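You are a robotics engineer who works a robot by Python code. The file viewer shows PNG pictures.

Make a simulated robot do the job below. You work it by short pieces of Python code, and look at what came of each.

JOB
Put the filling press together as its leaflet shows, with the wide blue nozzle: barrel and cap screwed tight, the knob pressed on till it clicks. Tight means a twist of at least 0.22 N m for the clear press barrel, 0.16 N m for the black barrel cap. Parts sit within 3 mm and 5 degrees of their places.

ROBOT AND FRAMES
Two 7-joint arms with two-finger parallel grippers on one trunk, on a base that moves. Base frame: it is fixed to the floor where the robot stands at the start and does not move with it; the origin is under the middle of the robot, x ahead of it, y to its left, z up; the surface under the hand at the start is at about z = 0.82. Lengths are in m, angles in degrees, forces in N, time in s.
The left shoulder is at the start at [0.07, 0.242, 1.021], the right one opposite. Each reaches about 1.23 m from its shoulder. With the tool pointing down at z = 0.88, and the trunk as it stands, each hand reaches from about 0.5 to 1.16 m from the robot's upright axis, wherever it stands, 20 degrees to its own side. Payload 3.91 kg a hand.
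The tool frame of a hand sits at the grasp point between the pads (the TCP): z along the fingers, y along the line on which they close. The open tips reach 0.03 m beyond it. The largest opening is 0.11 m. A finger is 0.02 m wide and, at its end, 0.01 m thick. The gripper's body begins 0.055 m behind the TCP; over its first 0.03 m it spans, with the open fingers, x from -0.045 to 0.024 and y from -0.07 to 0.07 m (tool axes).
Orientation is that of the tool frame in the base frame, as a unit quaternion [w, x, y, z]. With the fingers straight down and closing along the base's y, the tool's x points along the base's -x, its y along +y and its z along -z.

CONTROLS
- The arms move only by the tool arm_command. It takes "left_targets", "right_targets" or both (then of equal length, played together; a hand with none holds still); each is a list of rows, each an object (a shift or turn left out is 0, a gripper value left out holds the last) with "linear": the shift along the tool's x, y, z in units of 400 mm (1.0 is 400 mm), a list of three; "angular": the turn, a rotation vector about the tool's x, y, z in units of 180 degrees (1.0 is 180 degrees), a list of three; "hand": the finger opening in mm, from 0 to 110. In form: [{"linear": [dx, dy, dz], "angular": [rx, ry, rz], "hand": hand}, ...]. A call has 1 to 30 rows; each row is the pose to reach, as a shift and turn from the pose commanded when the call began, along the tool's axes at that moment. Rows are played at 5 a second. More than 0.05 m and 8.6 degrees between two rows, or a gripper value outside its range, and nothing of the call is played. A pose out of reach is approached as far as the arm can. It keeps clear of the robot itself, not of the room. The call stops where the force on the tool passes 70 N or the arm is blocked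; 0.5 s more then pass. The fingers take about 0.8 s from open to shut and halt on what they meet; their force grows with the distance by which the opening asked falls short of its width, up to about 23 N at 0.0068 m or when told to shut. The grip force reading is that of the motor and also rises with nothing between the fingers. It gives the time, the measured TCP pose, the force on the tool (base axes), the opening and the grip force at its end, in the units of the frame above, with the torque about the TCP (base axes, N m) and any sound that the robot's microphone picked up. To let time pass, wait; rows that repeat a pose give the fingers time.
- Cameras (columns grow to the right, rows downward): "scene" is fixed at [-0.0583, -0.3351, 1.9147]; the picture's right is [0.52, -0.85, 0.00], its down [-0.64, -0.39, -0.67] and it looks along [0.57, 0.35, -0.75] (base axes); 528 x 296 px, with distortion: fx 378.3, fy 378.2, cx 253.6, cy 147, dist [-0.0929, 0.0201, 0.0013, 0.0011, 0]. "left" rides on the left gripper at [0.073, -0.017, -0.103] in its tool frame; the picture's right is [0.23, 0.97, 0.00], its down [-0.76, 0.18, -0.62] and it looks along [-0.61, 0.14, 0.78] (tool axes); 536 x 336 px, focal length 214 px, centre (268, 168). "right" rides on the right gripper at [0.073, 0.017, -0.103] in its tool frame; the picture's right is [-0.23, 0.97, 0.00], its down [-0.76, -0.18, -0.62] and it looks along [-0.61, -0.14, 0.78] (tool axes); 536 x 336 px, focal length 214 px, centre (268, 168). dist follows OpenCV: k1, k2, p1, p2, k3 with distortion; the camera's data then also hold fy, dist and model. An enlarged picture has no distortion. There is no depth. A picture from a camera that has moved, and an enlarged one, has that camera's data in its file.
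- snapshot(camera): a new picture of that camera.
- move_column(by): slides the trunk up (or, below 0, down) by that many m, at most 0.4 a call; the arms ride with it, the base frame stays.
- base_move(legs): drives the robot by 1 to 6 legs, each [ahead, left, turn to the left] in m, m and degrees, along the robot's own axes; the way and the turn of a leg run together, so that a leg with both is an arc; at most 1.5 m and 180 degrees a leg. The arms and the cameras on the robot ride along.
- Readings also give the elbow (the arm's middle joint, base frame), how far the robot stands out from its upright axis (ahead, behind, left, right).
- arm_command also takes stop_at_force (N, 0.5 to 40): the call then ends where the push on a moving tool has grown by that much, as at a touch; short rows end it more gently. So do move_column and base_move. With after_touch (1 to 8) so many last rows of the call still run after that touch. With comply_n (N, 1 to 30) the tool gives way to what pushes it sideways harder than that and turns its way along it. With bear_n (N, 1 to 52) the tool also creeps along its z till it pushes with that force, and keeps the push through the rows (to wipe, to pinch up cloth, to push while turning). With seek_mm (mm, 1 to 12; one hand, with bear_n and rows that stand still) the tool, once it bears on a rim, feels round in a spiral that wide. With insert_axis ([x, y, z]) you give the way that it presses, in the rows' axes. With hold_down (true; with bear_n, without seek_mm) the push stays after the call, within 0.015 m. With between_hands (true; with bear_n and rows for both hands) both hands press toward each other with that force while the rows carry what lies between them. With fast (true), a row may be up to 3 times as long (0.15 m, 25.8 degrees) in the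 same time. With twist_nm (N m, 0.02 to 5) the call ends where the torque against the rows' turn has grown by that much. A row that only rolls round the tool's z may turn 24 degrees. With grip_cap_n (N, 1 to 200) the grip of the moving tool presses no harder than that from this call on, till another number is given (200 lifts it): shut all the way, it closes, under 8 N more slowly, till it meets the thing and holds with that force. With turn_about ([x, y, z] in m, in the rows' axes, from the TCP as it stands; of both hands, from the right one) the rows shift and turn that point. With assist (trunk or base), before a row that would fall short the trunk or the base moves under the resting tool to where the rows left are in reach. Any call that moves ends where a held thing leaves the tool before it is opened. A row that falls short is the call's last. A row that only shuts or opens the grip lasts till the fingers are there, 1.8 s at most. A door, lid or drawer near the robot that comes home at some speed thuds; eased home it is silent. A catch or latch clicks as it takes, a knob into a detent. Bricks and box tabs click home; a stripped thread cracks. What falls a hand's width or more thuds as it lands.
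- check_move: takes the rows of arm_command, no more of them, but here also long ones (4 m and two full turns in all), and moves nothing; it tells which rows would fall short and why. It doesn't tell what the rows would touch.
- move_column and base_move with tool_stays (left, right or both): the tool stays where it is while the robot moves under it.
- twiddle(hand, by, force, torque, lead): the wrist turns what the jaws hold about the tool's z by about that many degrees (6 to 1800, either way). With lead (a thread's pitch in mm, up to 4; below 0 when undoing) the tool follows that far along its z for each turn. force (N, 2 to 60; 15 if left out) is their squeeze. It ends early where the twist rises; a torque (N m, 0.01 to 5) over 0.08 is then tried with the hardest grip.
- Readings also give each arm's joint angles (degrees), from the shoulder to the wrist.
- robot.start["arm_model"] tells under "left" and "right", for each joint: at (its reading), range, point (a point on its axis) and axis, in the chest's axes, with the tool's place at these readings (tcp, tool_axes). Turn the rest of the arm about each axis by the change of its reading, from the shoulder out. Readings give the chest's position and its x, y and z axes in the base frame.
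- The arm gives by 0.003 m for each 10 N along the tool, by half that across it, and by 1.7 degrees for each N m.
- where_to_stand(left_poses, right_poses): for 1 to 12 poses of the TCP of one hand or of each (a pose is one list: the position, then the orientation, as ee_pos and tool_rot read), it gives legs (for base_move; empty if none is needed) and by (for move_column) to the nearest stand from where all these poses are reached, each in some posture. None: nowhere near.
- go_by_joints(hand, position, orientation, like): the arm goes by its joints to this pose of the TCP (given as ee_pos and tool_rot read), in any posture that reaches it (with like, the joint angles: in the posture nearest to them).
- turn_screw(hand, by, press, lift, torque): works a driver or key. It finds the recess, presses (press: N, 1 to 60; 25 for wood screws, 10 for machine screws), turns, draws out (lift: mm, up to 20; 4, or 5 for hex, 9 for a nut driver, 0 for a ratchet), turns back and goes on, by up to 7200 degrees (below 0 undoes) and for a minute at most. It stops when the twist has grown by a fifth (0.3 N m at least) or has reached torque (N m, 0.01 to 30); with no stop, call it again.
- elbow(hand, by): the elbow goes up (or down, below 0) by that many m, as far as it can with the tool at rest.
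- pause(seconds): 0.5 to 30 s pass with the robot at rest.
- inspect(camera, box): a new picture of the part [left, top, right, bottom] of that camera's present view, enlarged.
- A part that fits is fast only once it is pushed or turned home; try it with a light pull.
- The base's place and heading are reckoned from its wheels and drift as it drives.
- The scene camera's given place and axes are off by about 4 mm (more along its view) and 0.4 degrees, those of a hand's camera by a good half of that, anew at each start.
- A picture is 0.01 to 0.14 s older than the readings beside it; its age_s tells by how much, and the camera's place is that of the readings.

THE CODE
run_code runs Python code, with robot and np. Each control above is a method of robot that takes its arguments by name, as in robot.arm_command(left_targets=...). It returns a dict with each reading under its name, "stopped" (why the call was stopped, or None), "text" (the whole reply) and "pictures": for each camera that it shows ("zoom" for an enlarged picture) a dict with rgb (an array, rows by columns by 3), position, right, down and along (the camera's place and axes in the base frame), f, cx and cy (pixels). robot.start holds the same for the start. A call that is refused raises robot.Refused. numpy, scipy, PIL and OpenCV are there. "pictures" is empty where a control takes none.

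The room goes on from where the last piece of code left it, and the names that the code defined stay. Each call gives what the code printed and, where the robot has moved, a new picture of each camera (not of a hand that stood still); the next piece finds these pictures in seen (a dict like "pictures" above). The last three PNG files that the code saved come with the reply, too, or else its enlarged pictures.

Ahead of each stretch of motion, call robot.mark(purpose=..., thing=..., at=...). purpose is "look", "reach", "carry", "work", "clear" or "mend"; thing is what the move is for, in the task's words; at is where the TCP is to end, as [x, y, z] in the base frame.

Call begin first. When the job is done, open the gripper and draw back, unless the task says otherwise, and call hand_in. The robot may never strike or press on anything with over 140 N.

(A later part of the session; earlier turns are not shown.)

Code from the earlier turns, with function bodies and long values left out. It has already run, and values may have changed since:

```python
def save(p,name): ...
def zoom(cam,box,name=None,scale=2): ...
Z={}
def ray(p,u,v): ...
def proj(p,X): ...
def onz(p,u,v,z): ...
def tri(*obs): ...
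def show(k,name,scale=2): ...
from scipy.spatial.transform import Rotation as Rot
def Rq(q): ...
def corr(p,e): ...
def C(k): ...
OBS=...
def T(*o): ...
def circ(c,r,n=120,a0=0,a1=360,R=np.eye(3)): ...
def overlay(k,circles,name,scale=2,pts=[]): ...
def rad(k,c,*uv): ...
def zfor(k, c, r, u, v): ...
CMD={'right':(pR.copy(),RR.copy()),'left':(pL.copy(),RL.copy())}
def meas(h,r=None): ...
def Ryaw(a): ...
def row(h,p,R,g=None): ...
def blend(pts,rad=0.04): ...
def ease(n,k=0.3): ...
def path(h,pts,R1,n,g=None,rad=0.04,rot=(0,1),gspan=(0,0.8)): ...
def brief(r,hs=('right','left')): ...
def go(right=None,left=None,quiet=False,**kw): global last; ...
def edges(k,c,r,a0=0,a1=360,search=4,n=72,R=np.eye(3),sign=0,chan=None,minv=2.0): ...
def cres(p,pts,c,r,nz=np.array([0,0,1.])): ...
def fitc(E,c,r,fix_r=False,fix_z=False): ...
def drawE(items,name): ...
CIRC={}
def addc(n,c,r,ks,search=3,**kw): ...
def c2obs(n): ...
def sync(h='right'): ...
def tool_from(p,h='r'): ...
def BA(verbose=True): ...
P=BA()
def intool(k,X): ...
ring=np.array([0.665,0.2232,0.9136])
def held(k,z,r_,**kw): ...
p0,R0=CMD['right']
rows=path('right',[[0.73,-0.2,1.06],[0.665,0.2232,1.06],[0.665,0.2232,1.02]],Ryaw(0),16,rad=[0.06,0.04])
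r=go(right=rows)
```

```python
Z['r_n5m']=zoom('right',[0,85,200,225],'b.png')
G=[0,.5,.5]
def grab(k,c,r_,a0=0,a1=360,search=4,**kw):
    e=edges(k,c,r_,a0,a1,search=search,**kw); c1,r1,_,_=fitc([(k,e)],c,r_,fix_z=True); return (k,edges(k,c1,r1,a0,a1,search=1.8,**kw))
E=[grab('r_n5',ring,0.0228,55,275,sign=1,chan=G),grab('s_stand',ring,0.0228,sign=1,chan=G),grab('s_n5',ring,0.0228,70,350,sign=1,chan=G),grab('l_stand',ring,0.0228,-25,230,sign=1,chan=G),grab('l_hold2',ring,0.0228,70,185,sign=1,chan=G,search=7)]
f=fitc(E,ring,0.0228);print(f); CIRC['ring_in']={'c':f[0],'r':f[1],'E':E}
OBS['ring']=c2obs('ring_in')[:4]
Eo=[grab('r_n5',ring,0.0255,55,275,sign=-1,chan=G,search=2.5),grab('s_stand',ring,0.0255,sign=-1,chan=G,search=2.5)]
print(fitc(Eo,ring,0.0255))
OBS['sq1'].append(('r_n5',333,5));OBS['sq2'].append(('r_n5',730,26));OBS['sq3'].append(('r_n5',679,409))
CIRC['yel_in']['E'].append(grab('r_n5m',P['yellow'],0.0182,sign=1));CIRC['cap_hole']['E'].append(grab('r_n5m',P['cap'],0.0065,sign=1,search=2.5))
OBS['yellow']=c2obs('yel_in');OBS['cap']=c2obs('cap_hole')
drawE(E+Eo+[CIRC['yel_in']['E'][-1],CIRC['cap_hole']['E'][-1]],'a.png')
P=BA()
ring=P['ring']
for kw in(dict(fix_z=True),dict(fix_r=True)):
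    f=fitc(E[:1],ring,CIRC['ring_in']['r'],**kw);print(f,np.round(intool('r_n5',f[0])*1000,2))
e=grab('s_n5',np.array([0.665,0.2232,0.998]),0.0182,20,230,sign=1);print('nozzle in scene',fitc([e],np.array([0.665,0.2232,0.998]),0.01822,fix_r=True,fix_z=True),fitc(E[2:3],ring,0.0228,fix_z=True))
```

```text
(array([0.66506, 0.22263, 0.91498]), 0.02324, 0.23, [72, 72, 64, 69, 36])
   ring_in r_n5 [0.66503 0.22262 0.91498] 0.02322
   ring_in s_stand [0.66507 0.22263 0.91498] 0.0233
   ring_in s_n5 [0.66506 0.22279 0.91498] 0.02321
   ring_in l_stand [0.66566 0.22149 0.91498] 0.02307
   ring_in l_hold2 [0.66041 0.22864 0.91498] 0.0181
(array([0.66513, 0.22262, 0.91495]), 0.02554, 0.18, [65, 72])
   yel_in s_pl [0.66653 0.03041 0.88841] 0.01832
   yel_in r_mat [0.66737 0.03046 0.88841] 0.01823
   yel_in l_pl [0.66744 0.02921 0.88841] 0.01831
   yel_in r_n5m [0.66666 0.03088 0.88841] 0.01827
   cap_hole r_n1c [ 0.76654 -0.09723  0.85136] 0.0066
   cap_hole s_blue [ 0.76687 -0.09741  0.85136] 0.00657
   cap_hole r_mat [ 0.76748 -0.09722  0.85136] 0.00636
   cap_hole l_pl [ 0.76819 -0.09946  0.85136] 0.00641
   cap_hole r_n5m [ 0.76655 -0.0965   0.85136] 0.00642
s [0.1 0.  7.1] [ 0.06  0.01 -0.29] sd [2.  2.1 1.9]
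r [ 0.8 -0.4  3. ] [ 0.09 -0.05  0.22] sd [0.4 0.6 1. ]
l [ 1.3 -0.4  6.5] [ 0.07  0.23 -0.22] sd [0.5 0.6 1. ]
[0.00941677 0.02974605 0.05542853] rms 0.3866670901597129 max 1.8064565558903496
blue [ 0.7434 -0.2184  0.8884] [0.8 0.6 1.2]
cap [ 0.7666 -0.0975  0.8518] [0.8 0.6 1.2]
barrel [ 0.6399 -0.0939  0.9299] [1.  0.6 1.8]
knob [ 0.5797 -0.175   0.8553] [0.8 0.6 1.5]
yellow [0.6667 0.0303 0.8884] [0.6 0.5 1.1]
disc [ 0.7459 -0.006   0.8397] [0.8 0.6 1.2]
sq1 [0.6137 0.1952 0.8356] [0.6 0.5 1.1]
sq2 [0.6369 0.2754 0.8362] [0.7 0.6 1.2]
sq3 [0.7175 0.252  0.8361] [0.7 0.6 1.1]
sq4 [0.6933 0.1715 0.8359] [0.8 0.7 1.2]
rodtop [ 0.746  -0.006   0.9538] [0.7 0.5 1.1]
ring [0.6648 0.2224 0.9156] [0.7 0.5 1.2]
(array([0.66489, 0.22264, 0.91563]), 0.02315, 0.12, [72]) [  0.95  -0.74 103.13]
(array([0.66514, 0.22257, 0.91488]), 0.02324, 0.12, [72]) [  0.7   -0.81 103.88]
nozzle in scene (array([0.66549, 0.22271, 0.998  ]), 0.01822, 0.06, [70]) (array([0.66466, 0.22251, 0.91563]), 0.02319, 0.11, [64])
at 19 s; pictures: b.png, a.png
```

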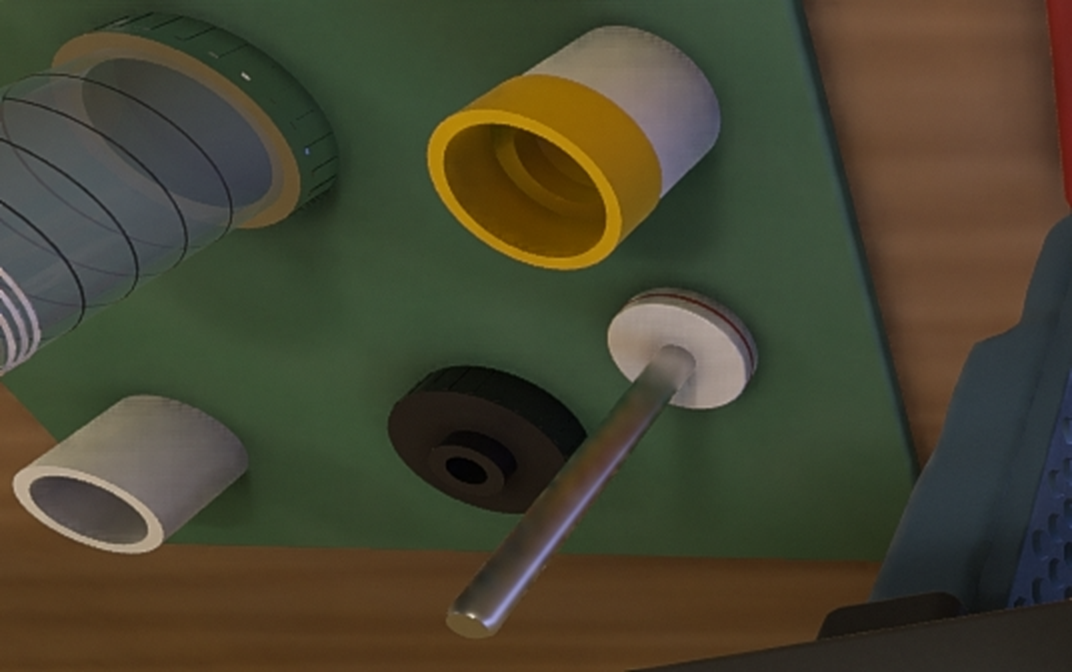

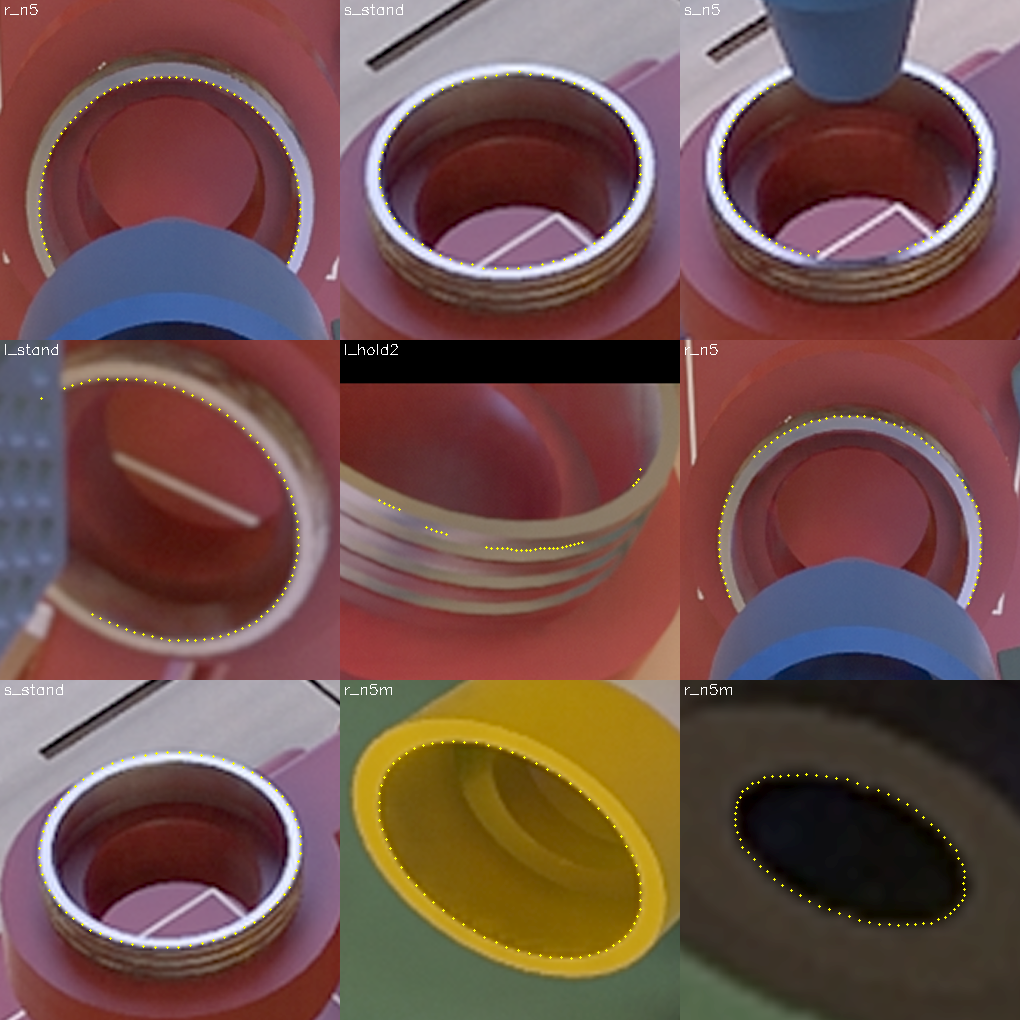

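```python
CMD['right']=(np.array([0.6657,0.2233,1.0192]),CMD['right'][1])
p0,R0=CMD['right']; AX=(p0+R0@np.array([0.0009,-0.0007,0]))[:2]; print(AX)
r=go(right=path('right',[[*AX,1.0],[*AX,p0[2]-0.055]],R0,6),quiet=True)
pa=CMD['right'][0].copy()
r=go(right=[row('right',pa-[0,0,0.002*(i+1)],R0) for i in range(10)],stop_at_force=3)
Z['r_n6']=zoom('right',[170,60,370,185],'a.png')
Z['s_n6']=zoom('scene',[190,115,270,175],'b.png')
Z['l_n6']=zoom('left',[170,0,370,125],'c.png')
print(held('r_n6',0.021,0.01822,sign=1)[:2]); print(tool_from(Z['r_n6'])[0])
```

```text
[0.6648 0.2226]
t 22.4 stopped: stopped in row 5 (right hand): the force on the tool changed by as much as was asked; the commanded pose now lies on the row's line, as far along as the tool got
right [0.6654 0.2218 0.9587] z-axis [ 0.    -0.002 -1.   ] yaw -0.0 F [1.2, -0.6, -0.1] T [-0.01, -0.03, -0.01] w 0.0422 g 22.7 
   J [100.8, 7.7, -87.7, 95.0, -79.4, 92.7, -92.2] elbow [0.5995, -0.2788, 1.123]
left [0.6574 0.2939 0.8623] z-axis [ 0.1234 -0.8459 -0.5189] yaw 97.7 F [0.2, -0.1, 19.3] T [-0.39, -0.08, 0.03] w 0.0 g 17.9 
   J [-50.2, 111.0, 36.5, 118.5, 158.4, -37.0, 97.8] elbow [0.2535, 0.7435, 1.1326]
  | right joints allow a turn about the tool's z of: [300.0, -80.0]
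  | chest position: [0.0081, 0.0045, 1.0188]
  | stopped in row 5 (right hand): the force on the tool changed by as much as was asked; the commanded pose now lies on the row's line, as far along as the tool got
(array([-8.000e-02, -2.000e-02,  2.111e+01]), (0.12, [72]))
[0.66566504 0.22334516 0.95733013]
at 22 s; pictures: scene, right, a.png, b.png, c.png
```

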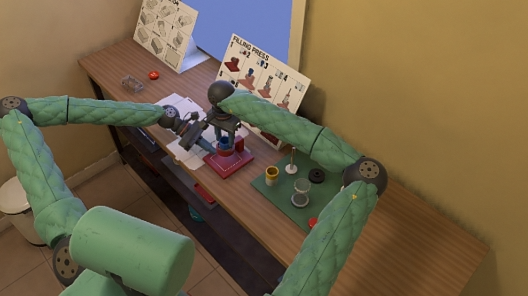

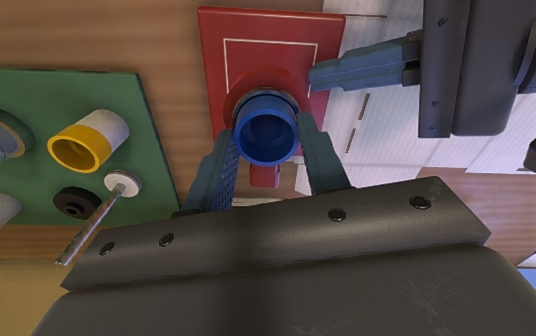

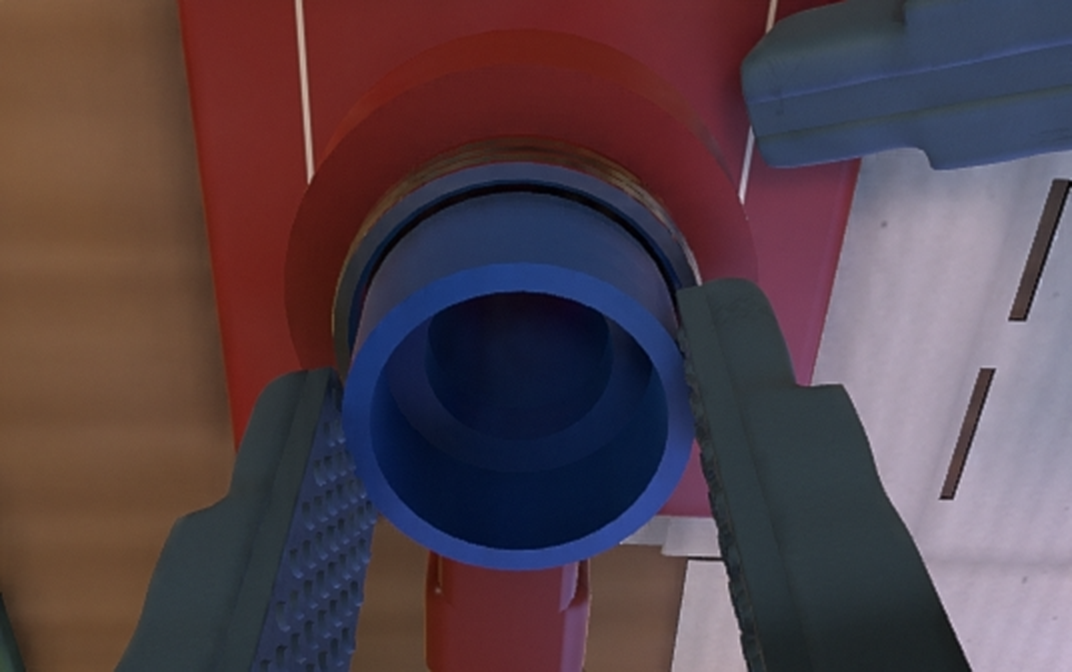

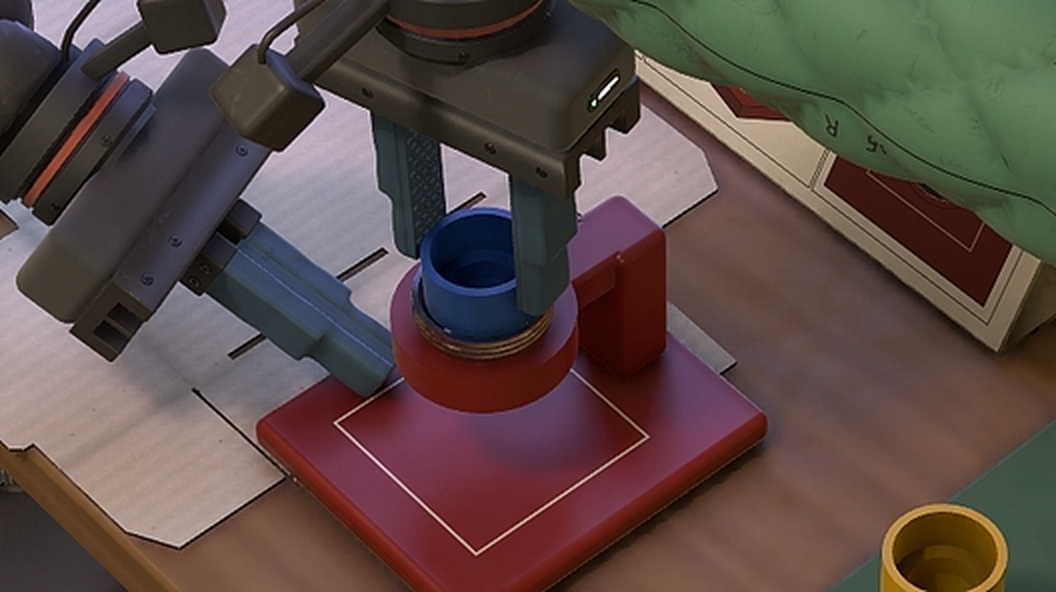

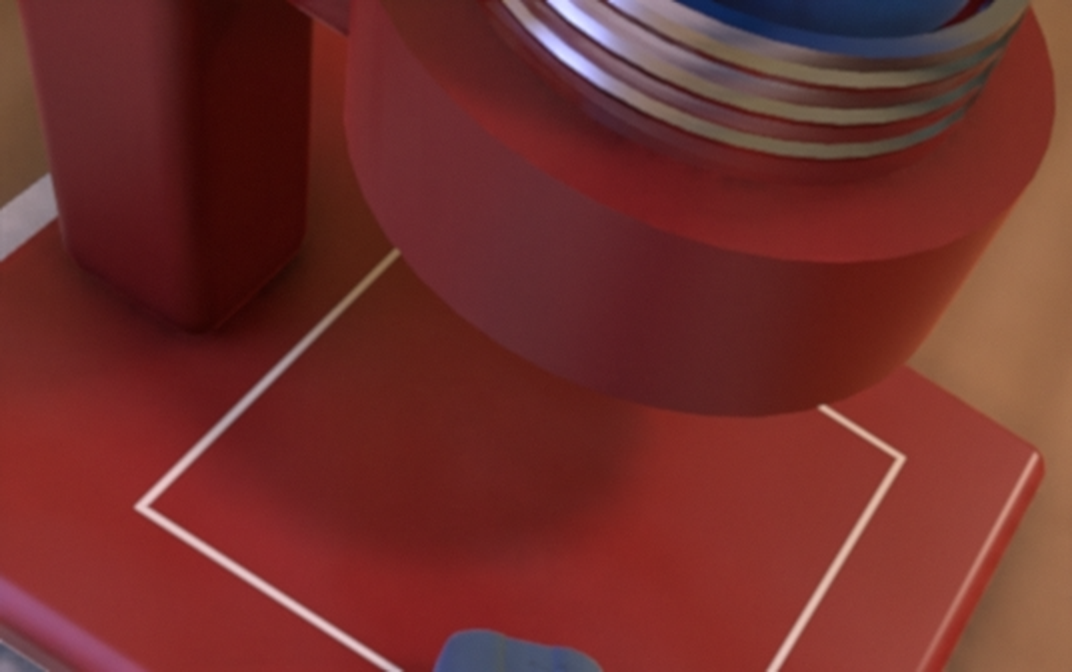

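```python
k='r_n6'
def fitk(k,c,r_,a0,a1,search=4,**kw):
    e=edges(k,c,r_,a0,a1,search=search,**kw); f=fitc([(k,e)],c,r_,fix_r=True)
    e=edges(k,f[0],r_,a0,a1,search=1.8,**kw); f=fitc([(k,e)],f[0],r_,fix_r=True); f2=fitc([(k,e)],c,r_,fix_z=True)
    if k[0]=='r': print(k,'fix r',np.round(intool(k,f[0])*1000,2),f[2:],' fix z',np.round(intool(k,f2[0])*1000,2),f2[1:3])
    else: print(k,f,f2)
    return (k,e)
pt,Rt=tool_from(Z[k]); c=pt+Rt@[0,0,0.0425]
E=[fitk(k,c,0.02324,115,225,sign=1,search=3),fitk(k,c,0.0255,105,245,sign=-1,chan=[-1,0,1],search=4),fitk(k,c-[0,0,0.01],0.034,105,250,sign=0,search=5),fitk(k,c,0.0218,120,215,sign=-1,search=3)]
drawE(E,'a.png')
overlay(k,[(c,0.02324),(c,0.0255),(c,0.0218),(pt+Rt@[0,0,0.0211],0.0218)],'b.png')
Z['s_n6b']=zoom('scene',[205,130,245,160]); 
e=grab('s_n6b',np.array([0.665,0.2232,0.937]),0.0182,20,230,sign=1);print('nozzle in scene',fitc([e],np.array([0.665,0.2232,0.937]),0.01822,fix_r=True,fix_z=True))
```

```text
r_n6 fix r [ 3.000e-01 -2.000e-02  4.162e+01] (0.1, [57])  fix z [-0.14 -0.13 42.5 ] (0.02338, 0.1)
r_n6 fix r [-0.14 -0.19 42.48] (0.15, [70])  fix z [-0.15 -0.19 42.5 ] (0.0255, 0.15)
r_n6 fix r [-0.12  0.14 53.91] (0.12, [70])  fix z [ 0.54  0.3  52.5 ] (0.03369, 0.12)
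r_n6 fix r [-0.38 -0.15 43.38] (0.1, [72])  fix z [ 6.00e-02 -4.00e-02  4.25e+01] (0.02167, 0.1)
nozzle in scene (array([0.66436, 0.2215 , 0.937  ]), 0.01822, 0.11, [72])
at 22 s; pictures: a.png, b.png
```

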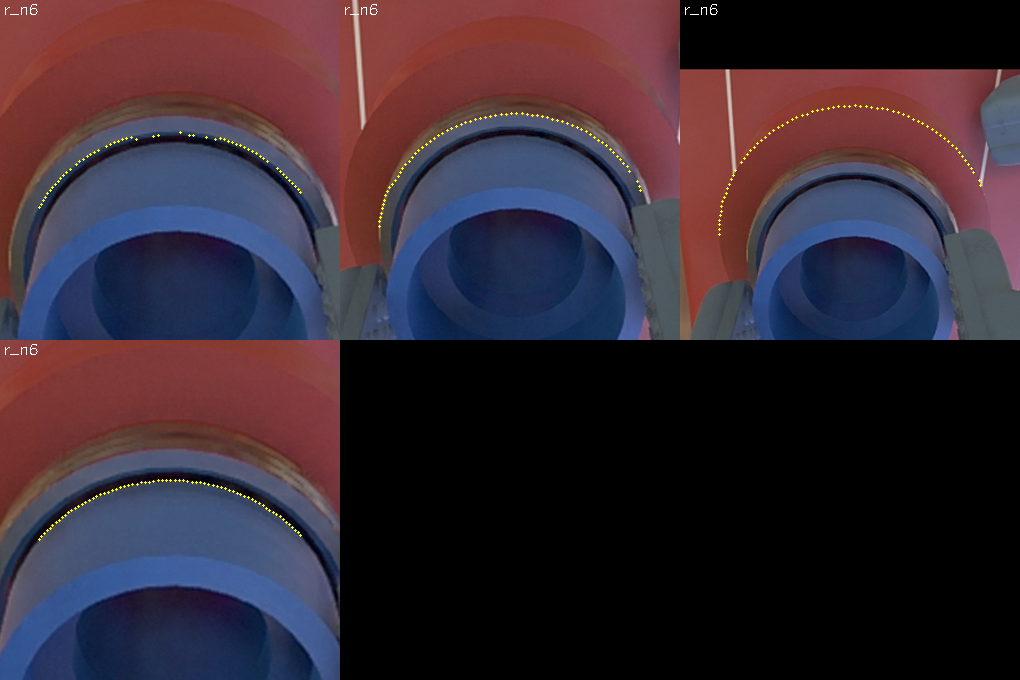

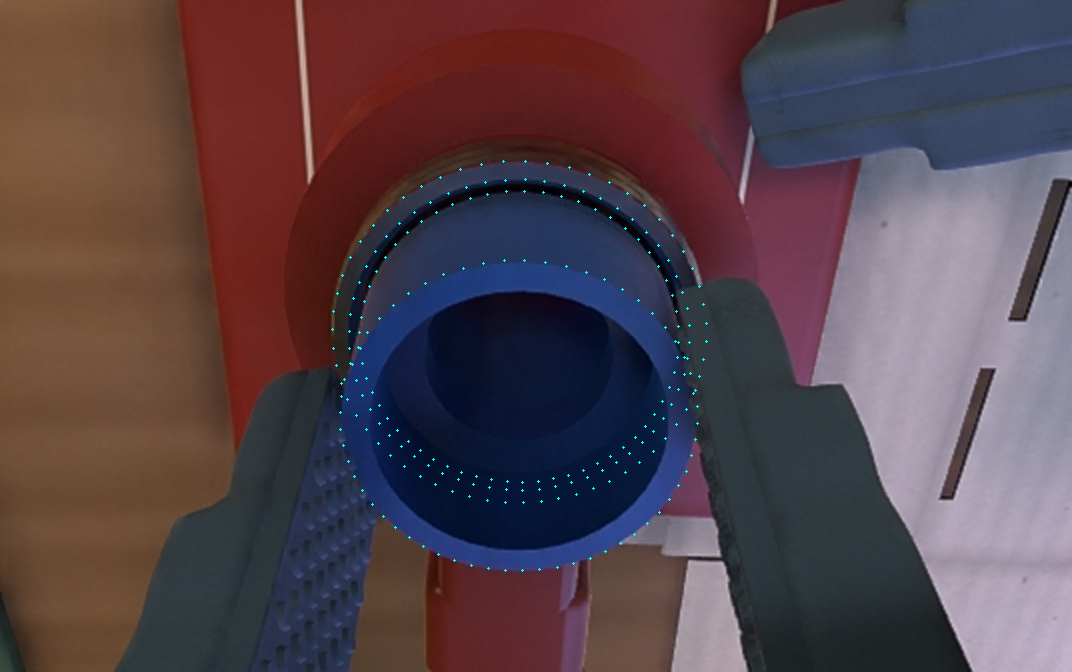

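```python
CMD['right']=(np.array([*AX,0.9578]),R0)
pa=CMD['right'][0].copy()
r=go(right=[row('right',pa-[0,0,0.002*(i+1)],R0) for i in range(8)],stop_at_force=6)
Z['r_n7']=zoom('right',[170,60,370,185],'a.png')
Z['s_n7']=zoom('scene',[190,115,270,175],'b.png')
print(held('r_n7',0.021,0.01822,sign=1)[:2]); print(tool_from(Z['r_n7'])[0])
k='r_n7';pt,Rt=tool_from(Z[k]); c=np.array([pt[0],pt[1],0.9155])
E=[fitk(k,c,0.0255,115,225,sign=-1,chan=[-1,0,1],search=4),fitk(k,c-[0,0,0.011],0.0339,115,240,sign=0,search=5)]
```

```text
t 24.4 stopped: stopped in row 8 (right hand): the force on the tool changed by as much as was asked; the commanded pose now lies on the row's line, as far along as the tool got
right [0.6653 0.2237 0.9484] z-axis [ 0.    -0.002 -1.   ] yaw -0.0 F [0.7, 0.6, 1.1] T [-0.01, -0.02, 0.04] w 0.0422 g 22.3 
   J [100.3, 7.7, -88.0, 95.2, -79.9, 92.3, -92.0] elbow [0.6052, -0.278, 1.12]
left [0.6575 0.2939 0.8623] z-axis [ 0.1216 -0.8471 -0.5173] yaw 97.7 F [-0.4, -0.1, 20.6] T [-0.4, -0.05, 0.02] w 0.0 g 18.1 
   J [-50.2, 111.0, 36.5, 118.5, 158.5, -37.0, 97.8] elbow [0.2535, 0.7435, 1.1326]
  | right joints allow a turn about the tool's z of: [300.0, -80.0]
  | chest position: [0.008, 0.0045, 1.0187]
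  | stopped in row 8 (right hand): the force on the tool changed by as much as was asked; the commanded pose now lies on the row's line, as far along as the tool got
(array([-1.000e-02, -5.000e-02,  2.087e+01]), (0.1, [72]))
[0.66468203 0.22473274 0.94819026]
r_n7 fix r [-0.78 -0.97 34.69] (0.09, [72])  fix z [ 0.29 -0.7  32.69] (0.02512, 0.09)
r_n7 fix r [-0.21 -0.61 44.64] (0.15, [71])  fix z [ 0.27 -0.49 43.69] (0.03368, 0.15)
at 24 s; pictures: scene, right, a.png, b.png
```

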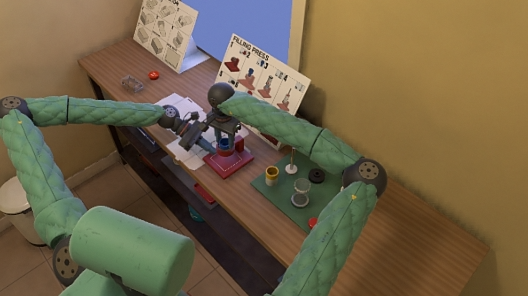

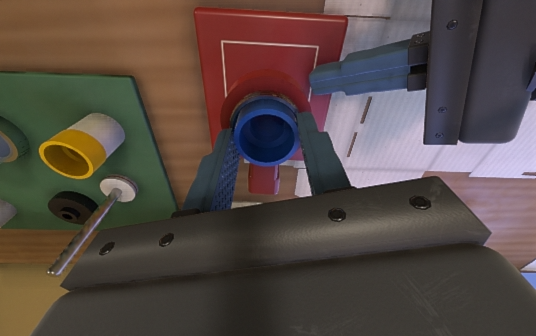

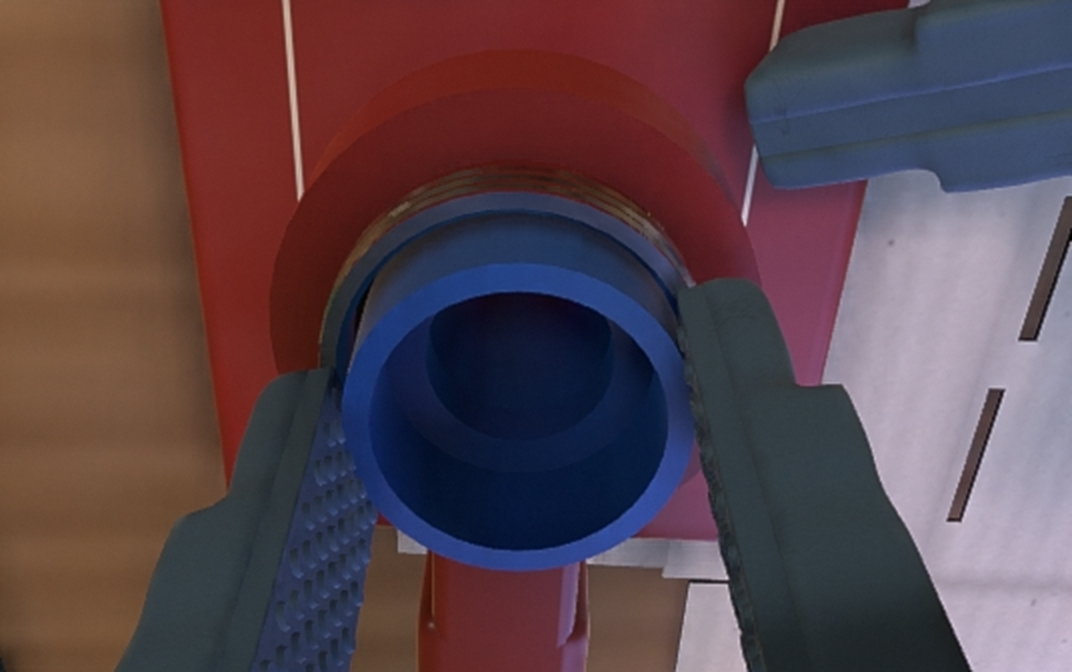

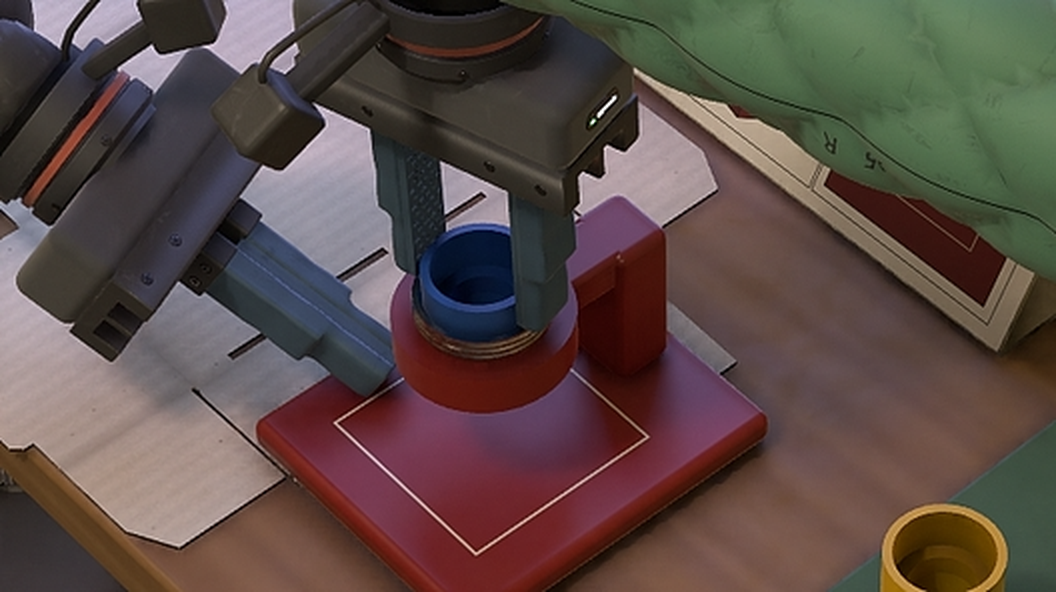

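```python
CMD['right']=(np.array([0.6649,0.2232,0.9482]),R0)
p0,R0=CMD['right']
robot.mark(purpose="clear",thing="wide blue nozzle",at=[0.665,0.223,1.0])
r=go(right=[row('right',p0,R0,56)],quiet=True)
b=P['barrel']
robot.mark(purpose="reach",thing="clear press barrel",at=[float(b[0]),float(b[1]),0.922])
r=go(right=path('right',[[*p0[:2],1.02],[b[0],b[1],1.02],[b[0],b[1],0.975]],Ryaw(30),16,g=74,rad=[0.045,0.04],rot=(0.15,0.9)))
Z['r_b1']=zoom('right',[170,30,370,155],'a.png')
Z['s_b1']=zoom('scene',[195,125,265,175],'b.png')
Z['l_b1']=zoom('left',[170,0,370,125],'c.png')
print(CMD['right'][0],tool_from(Z['r_b1'])[0])
```

```text
t 28.7 stopped: None
right [ 0.6401 -0.0961  0.9771] z-axis [-9.0e-04 -4.4e-03 -1.0e+00] yaw 29.8 F [-0.4, 0.6, -0.1] T [0.01, -0.02, 0.0] w 0.075 g 0.0 
   J [98.2, 41.1, -81.7, 118.1, -78.3, 99.2, -131.6] elbow [0.4939, -0.5697, 1.0858]
left [0.6572 0.2938 0.8623] z-axis [ 0.1234 -0.8459 -0.5189] yaw 97.7 F [-0.5, 0.2, 19.4] T [-0.44, -0.05, 0.02] w 0.0 g 18.3 
   J [-50.3, 110.8, 36.6, 118.3, 158.6, -37.3, 97.5] elbow [0.2537, 0.7378, 1.1326]
  | right joints allow a turn about the tool's z of: [310.0, -40.0]
  | chest position: [0.0076, 0.001, 1.0186]
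[ 0.63986746 -0.0938609   0.975     ] [ 0.63831053 -0.09522201  0.97726061]
at 29 s; pictures: scene, right, a.png, b.png, c.png
```

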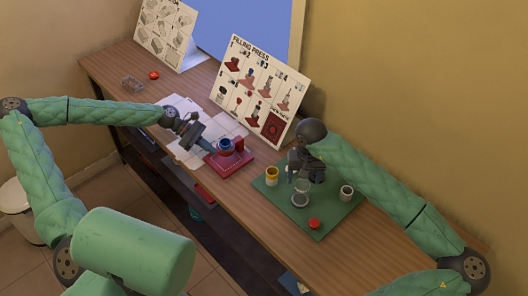

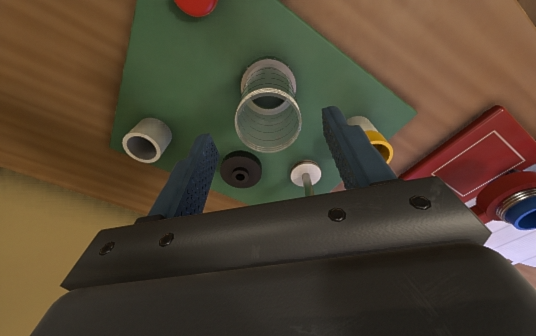

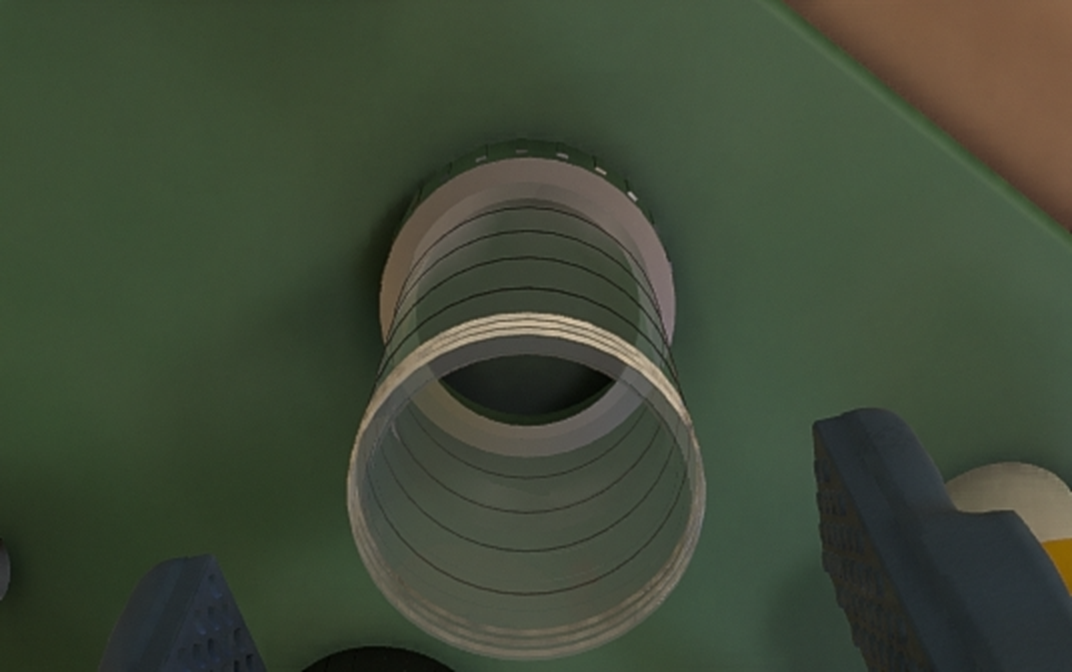

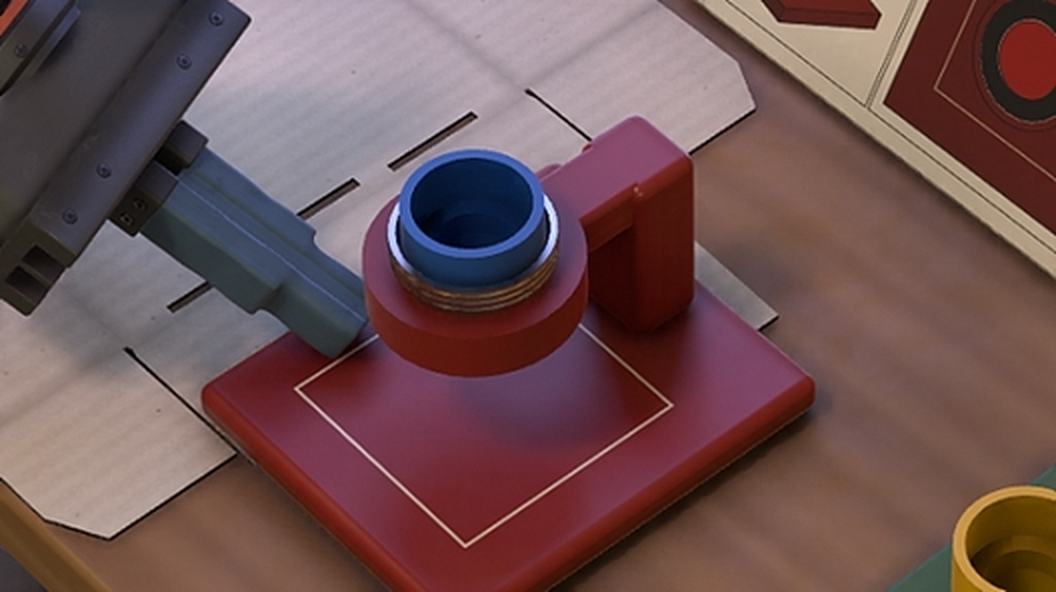

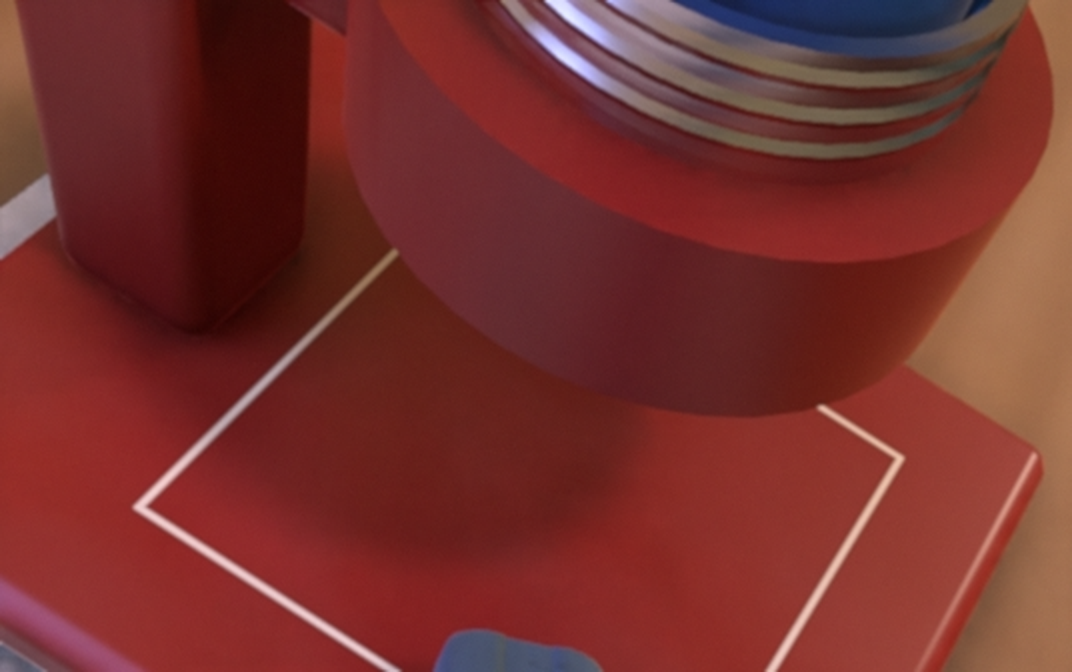

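```python
c=np.array([b[0],b[1],0.848]); RG=[1,-0.5,0]
E=[grab('r_b1',c,0.030,110,280,sign=-1,chan=RG,search=5),grab('r_mat',c,0.030,90,250,sign=-1,chan=RG),grab('s_bar',c,0.030,100,300,sign=-1,chan=RG,search=5),grab('r_n5m',c,0.030,20,180,sign=-1,chan=RG,search=5)]
f=fitc(E,c,0.03);print(f);CIRC['bar_col']={'c':f[0],'r':f[1],'E':list(E)};OBS['barcol']=c2obs('bar_col')
Z['r_b1c']=zoom('right',[190,110,350,210])
CIRC['cap_hole']['E'].append(grab('r_b1c',P['cap'],0.0065,sign=1,search=3));OBS['cap']=c2obs('cap_hole')
drawE(E+CIRC['cap_hole']['E'][-1:],'a.png')
P=BA()
f=fitc(E[:1],P['barcol'],0.03,fix_z=True);print(f,np.round(intool('r_b1',f[0])*1000,2))
bc=f[0]
print('bottom',zfor('r_n5m',bc,0.0305,250,45),zfor('s_bar',bc,0.0305,436,342))
print('top far',[np.round(np.linalg.norm(onz(C('r_b1'),527/2,660/2,z)[:2]-bc[:2]),4) for z in(0.926,0.928,0.93,0.932)],'sides',[np.round(np.linalg.norm(onz(C('r_b1'),u/2,490/2,0.929)[:2]-bc[:2]),4) for u in(348,706)])
overlay('r_b1',[([*bc[:2],0.929],0.0258),([*bc[:2],0.929],0.0235),(bc,f[1]),([*bc[:2],0.829],0.0303)],'b.png')
e=grab('s_b1',np.array([0.665,0.2228,0.927]),0.0182,sign=1);print('nozzle',fitc([e],np.array([0.665,0.2228,0.927]),0.01822,fix_r=True,fix_z=True))
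```

```text
(array([ 0.64208, -0.09344,  0.84429]), 0.02953, 0.29, [72, 72, 72, 72])
   bar_col r_b1 [ 0.64159 -0.09322  0.84429] 0.02968
   bar_col r_mat [ 0.64326 -0.09374  0.84429] 0.02971
   bar_col s_bar [ 0.64211 -0.09341  0.84429] 0.02949
   bar_col r_n5m [ 0.64211 -0.09349  0.84429] 0.02957
   cap_hole r_n1c [ 0.76666 -0.09725  0.85136] 0.0066
   cap_hole s_blue [ 0.76692 -0.09735  0.85136] 0.00657
   cap_hole r_mat [ 0.76785 -0.09743  0.85136] 0.00637
   cap_hole l_pl [ 0.7683  -0.09948  0.85136] 0.00641
   cap_hole r_n5m [ 0.76681 -0.09716  0.85136] 0.00643
   cap_hole r_b1c [ 0.76625 -0.09704  0.85136] 0.00658
s [0.2 0.  7.1] [ 0.06 -0.   -0.29] sd [1.9 2.1 1.9]
r [ 0.8 -0.3  3. ] [ 0.08 -0.06  0.22] sd [0.4 0.6 1. ]
l [ 1.3 -0.4  6.4] [ 0.07  0.24 -0.22] sd [0.5 0.6 1. ]
[0.00941903 0.0297272  0.05544361] rms 0.3811960010978832 max 1.809357308806265
blue [ 0.7433 -0.2184  0.8884] [0.8 0.6 1.2]
cap [ 0.7666 -0.0974  0.8517] [0.8 0.5 1.2]
barrel [ 0.6397 -0.0938  0.93  ] [1.  0.6 1.8]
knob [ 0.5795 -0.1749  0.8554] [0.8 0.6 1.5]
yellow [0.6666 0.0304 0.8884] [0.6 0.5 1.1]
disc [ 0.7458 -0.0059  0.8397] [0.8 0.5 1.2]
sq1 [0.6136 0.1953 0.8357] [0.6 0.5 1.1]
sq2 [0.6368 0.2754 0.8362] [0.7 0.6 1.2]
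sq3 [0.7174 0.2521 0.8361] [0.7 0.6 1.1]
sq4 [0.6932 0.1715 0.836 ] [0.8 0.7 1.2]
rodtop [ 0.746  -0.0059  0.9537] [0.7 0.5 1.1]
ring [0.6648 0.2225 0.9157] [0.7 0.5 1.2]
barcol [ 0.6419 -0.0935  0.8446] [0.7 0.5 1.2]
(array([ 0.6415 , -0.09326,  0.84461]), 0.02965, 0.12, [72]) [ -4.43   0.39 132.63]
bottom 0.8307 0.8313
top far [np.float64(0.027), np.float64(0.0256), np.float64(0.0243), np.float64(0.0229)] sides [np.float64(0.0256), np.float64(0.0255)]
nozzle (array([0.66496, 0.22249, 0.927  ]), 0.01822, 0.2, [72])
at 29 s; pictures: a.png, b.png
```

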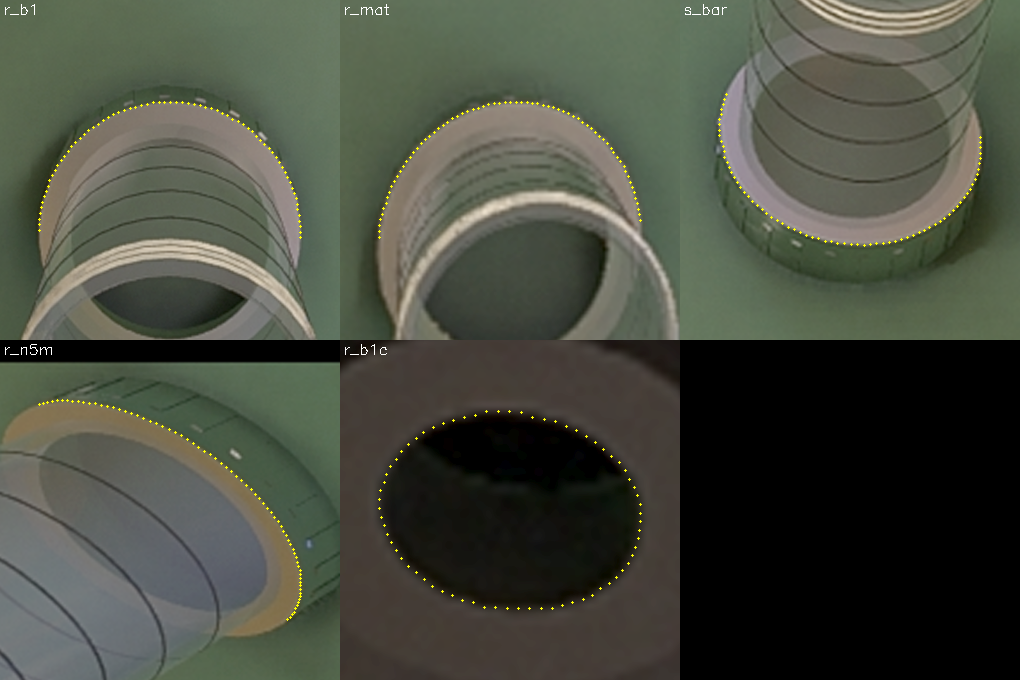

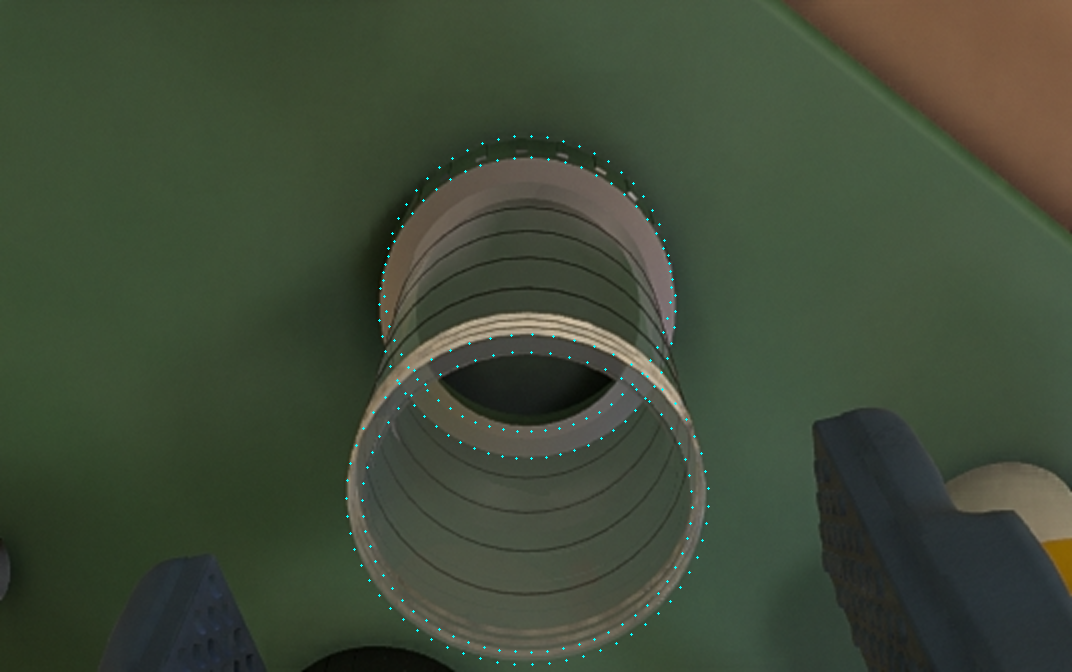

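```python
def sync_pic(k):
    p,R=tool_from(Z[k]); R2=meas('right')[1]
    CMD['right']=(p,Rot.from_matrix([R,R2,CMD['right'][1]]).mean().as_matrix())
del OBS['barrel']
sync_pic('r_b1'); print(CMD['right'])
r=go(right=path('right',[[0.6415,-0.0933,0.96],[0.6415,-0.0933,0.921]],Ryaw(30),7,g=64,rad=0.012))
Z['r_b2']=zoom('right',[150,55,390,205],'a.png')
k='r_b2';E=[fitk(k,P['barcol'],0.0296,130,260,sign=-1,chan=RG,search=5)]
print(tool_from(Z[k]))
pt,Rt=tool_from(Z[k])
overlay(k,[(pt+Rt@[0,0,-0.009],0.0256),(pt+Rt@[0,0,0.0764],0.0296)],'b.png')
```

```text
(array([ 0.63831053, -0.09522201,  0.97726061]), array([[-0.86695929, -0.49837687, -0.00144478],
       [-0.49837161,  0.86695861, -0.00291817],
       [ 0.00270691, -0.00180989, -0.9999947 ]]))
t 30.4 stopped: None
right [ 0.6424 -0.0938  0.9205] z-axis [ 0.001  -0.0039 -1.    ] yaw 30.0 F [0.5, -0.9, 0.4] T [-0.03, 0.01, -0.02] w 0.064 g 0.1 
   J [94.8, 41.4, -84.3, 119.2, -83.1, 96.0, -131.6] elbow [0.4968, -0.5695, 1.0611]
left [0.6572 0.2938 0.8623] z-axis [ 0.1234 -0.8459 -0.5189] yaw 97.7 F [0.8, -0.5, 19.9] T [-0.4, -0.06, 0.01] w 0.0 g 18.3 
   J [-50.3, 110.8, 36.6, 118.3, 158.5, -37.3, 97.6] elbow [0.2537, 0.7378, 1.1326]
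  | right joints allow a turn about the tool's z of: [320.0, -40.0]
  | chest position: [0.0077, 0.001, 1.0183]
r_b2 fix r [ 0.74  0.24 75.53] (0.11, [72])  fix z [ 0.68  0.23 75.69] (0.02963, 0.11)
(array([ 0.6439751 , -0.09262375,  0.92030213]), array([[-8.67224319e-01, -4.97908939e-01,  2.94437522e-03],
       [-4.97917645e-01,  8.67209100e-01, -5.13767223e-03],
       [ 4.70394475e-06, -5.92157067e-03, -9.99982467e-01]]))
at 30 s; pictures: scene, right, a.png, b.png
```

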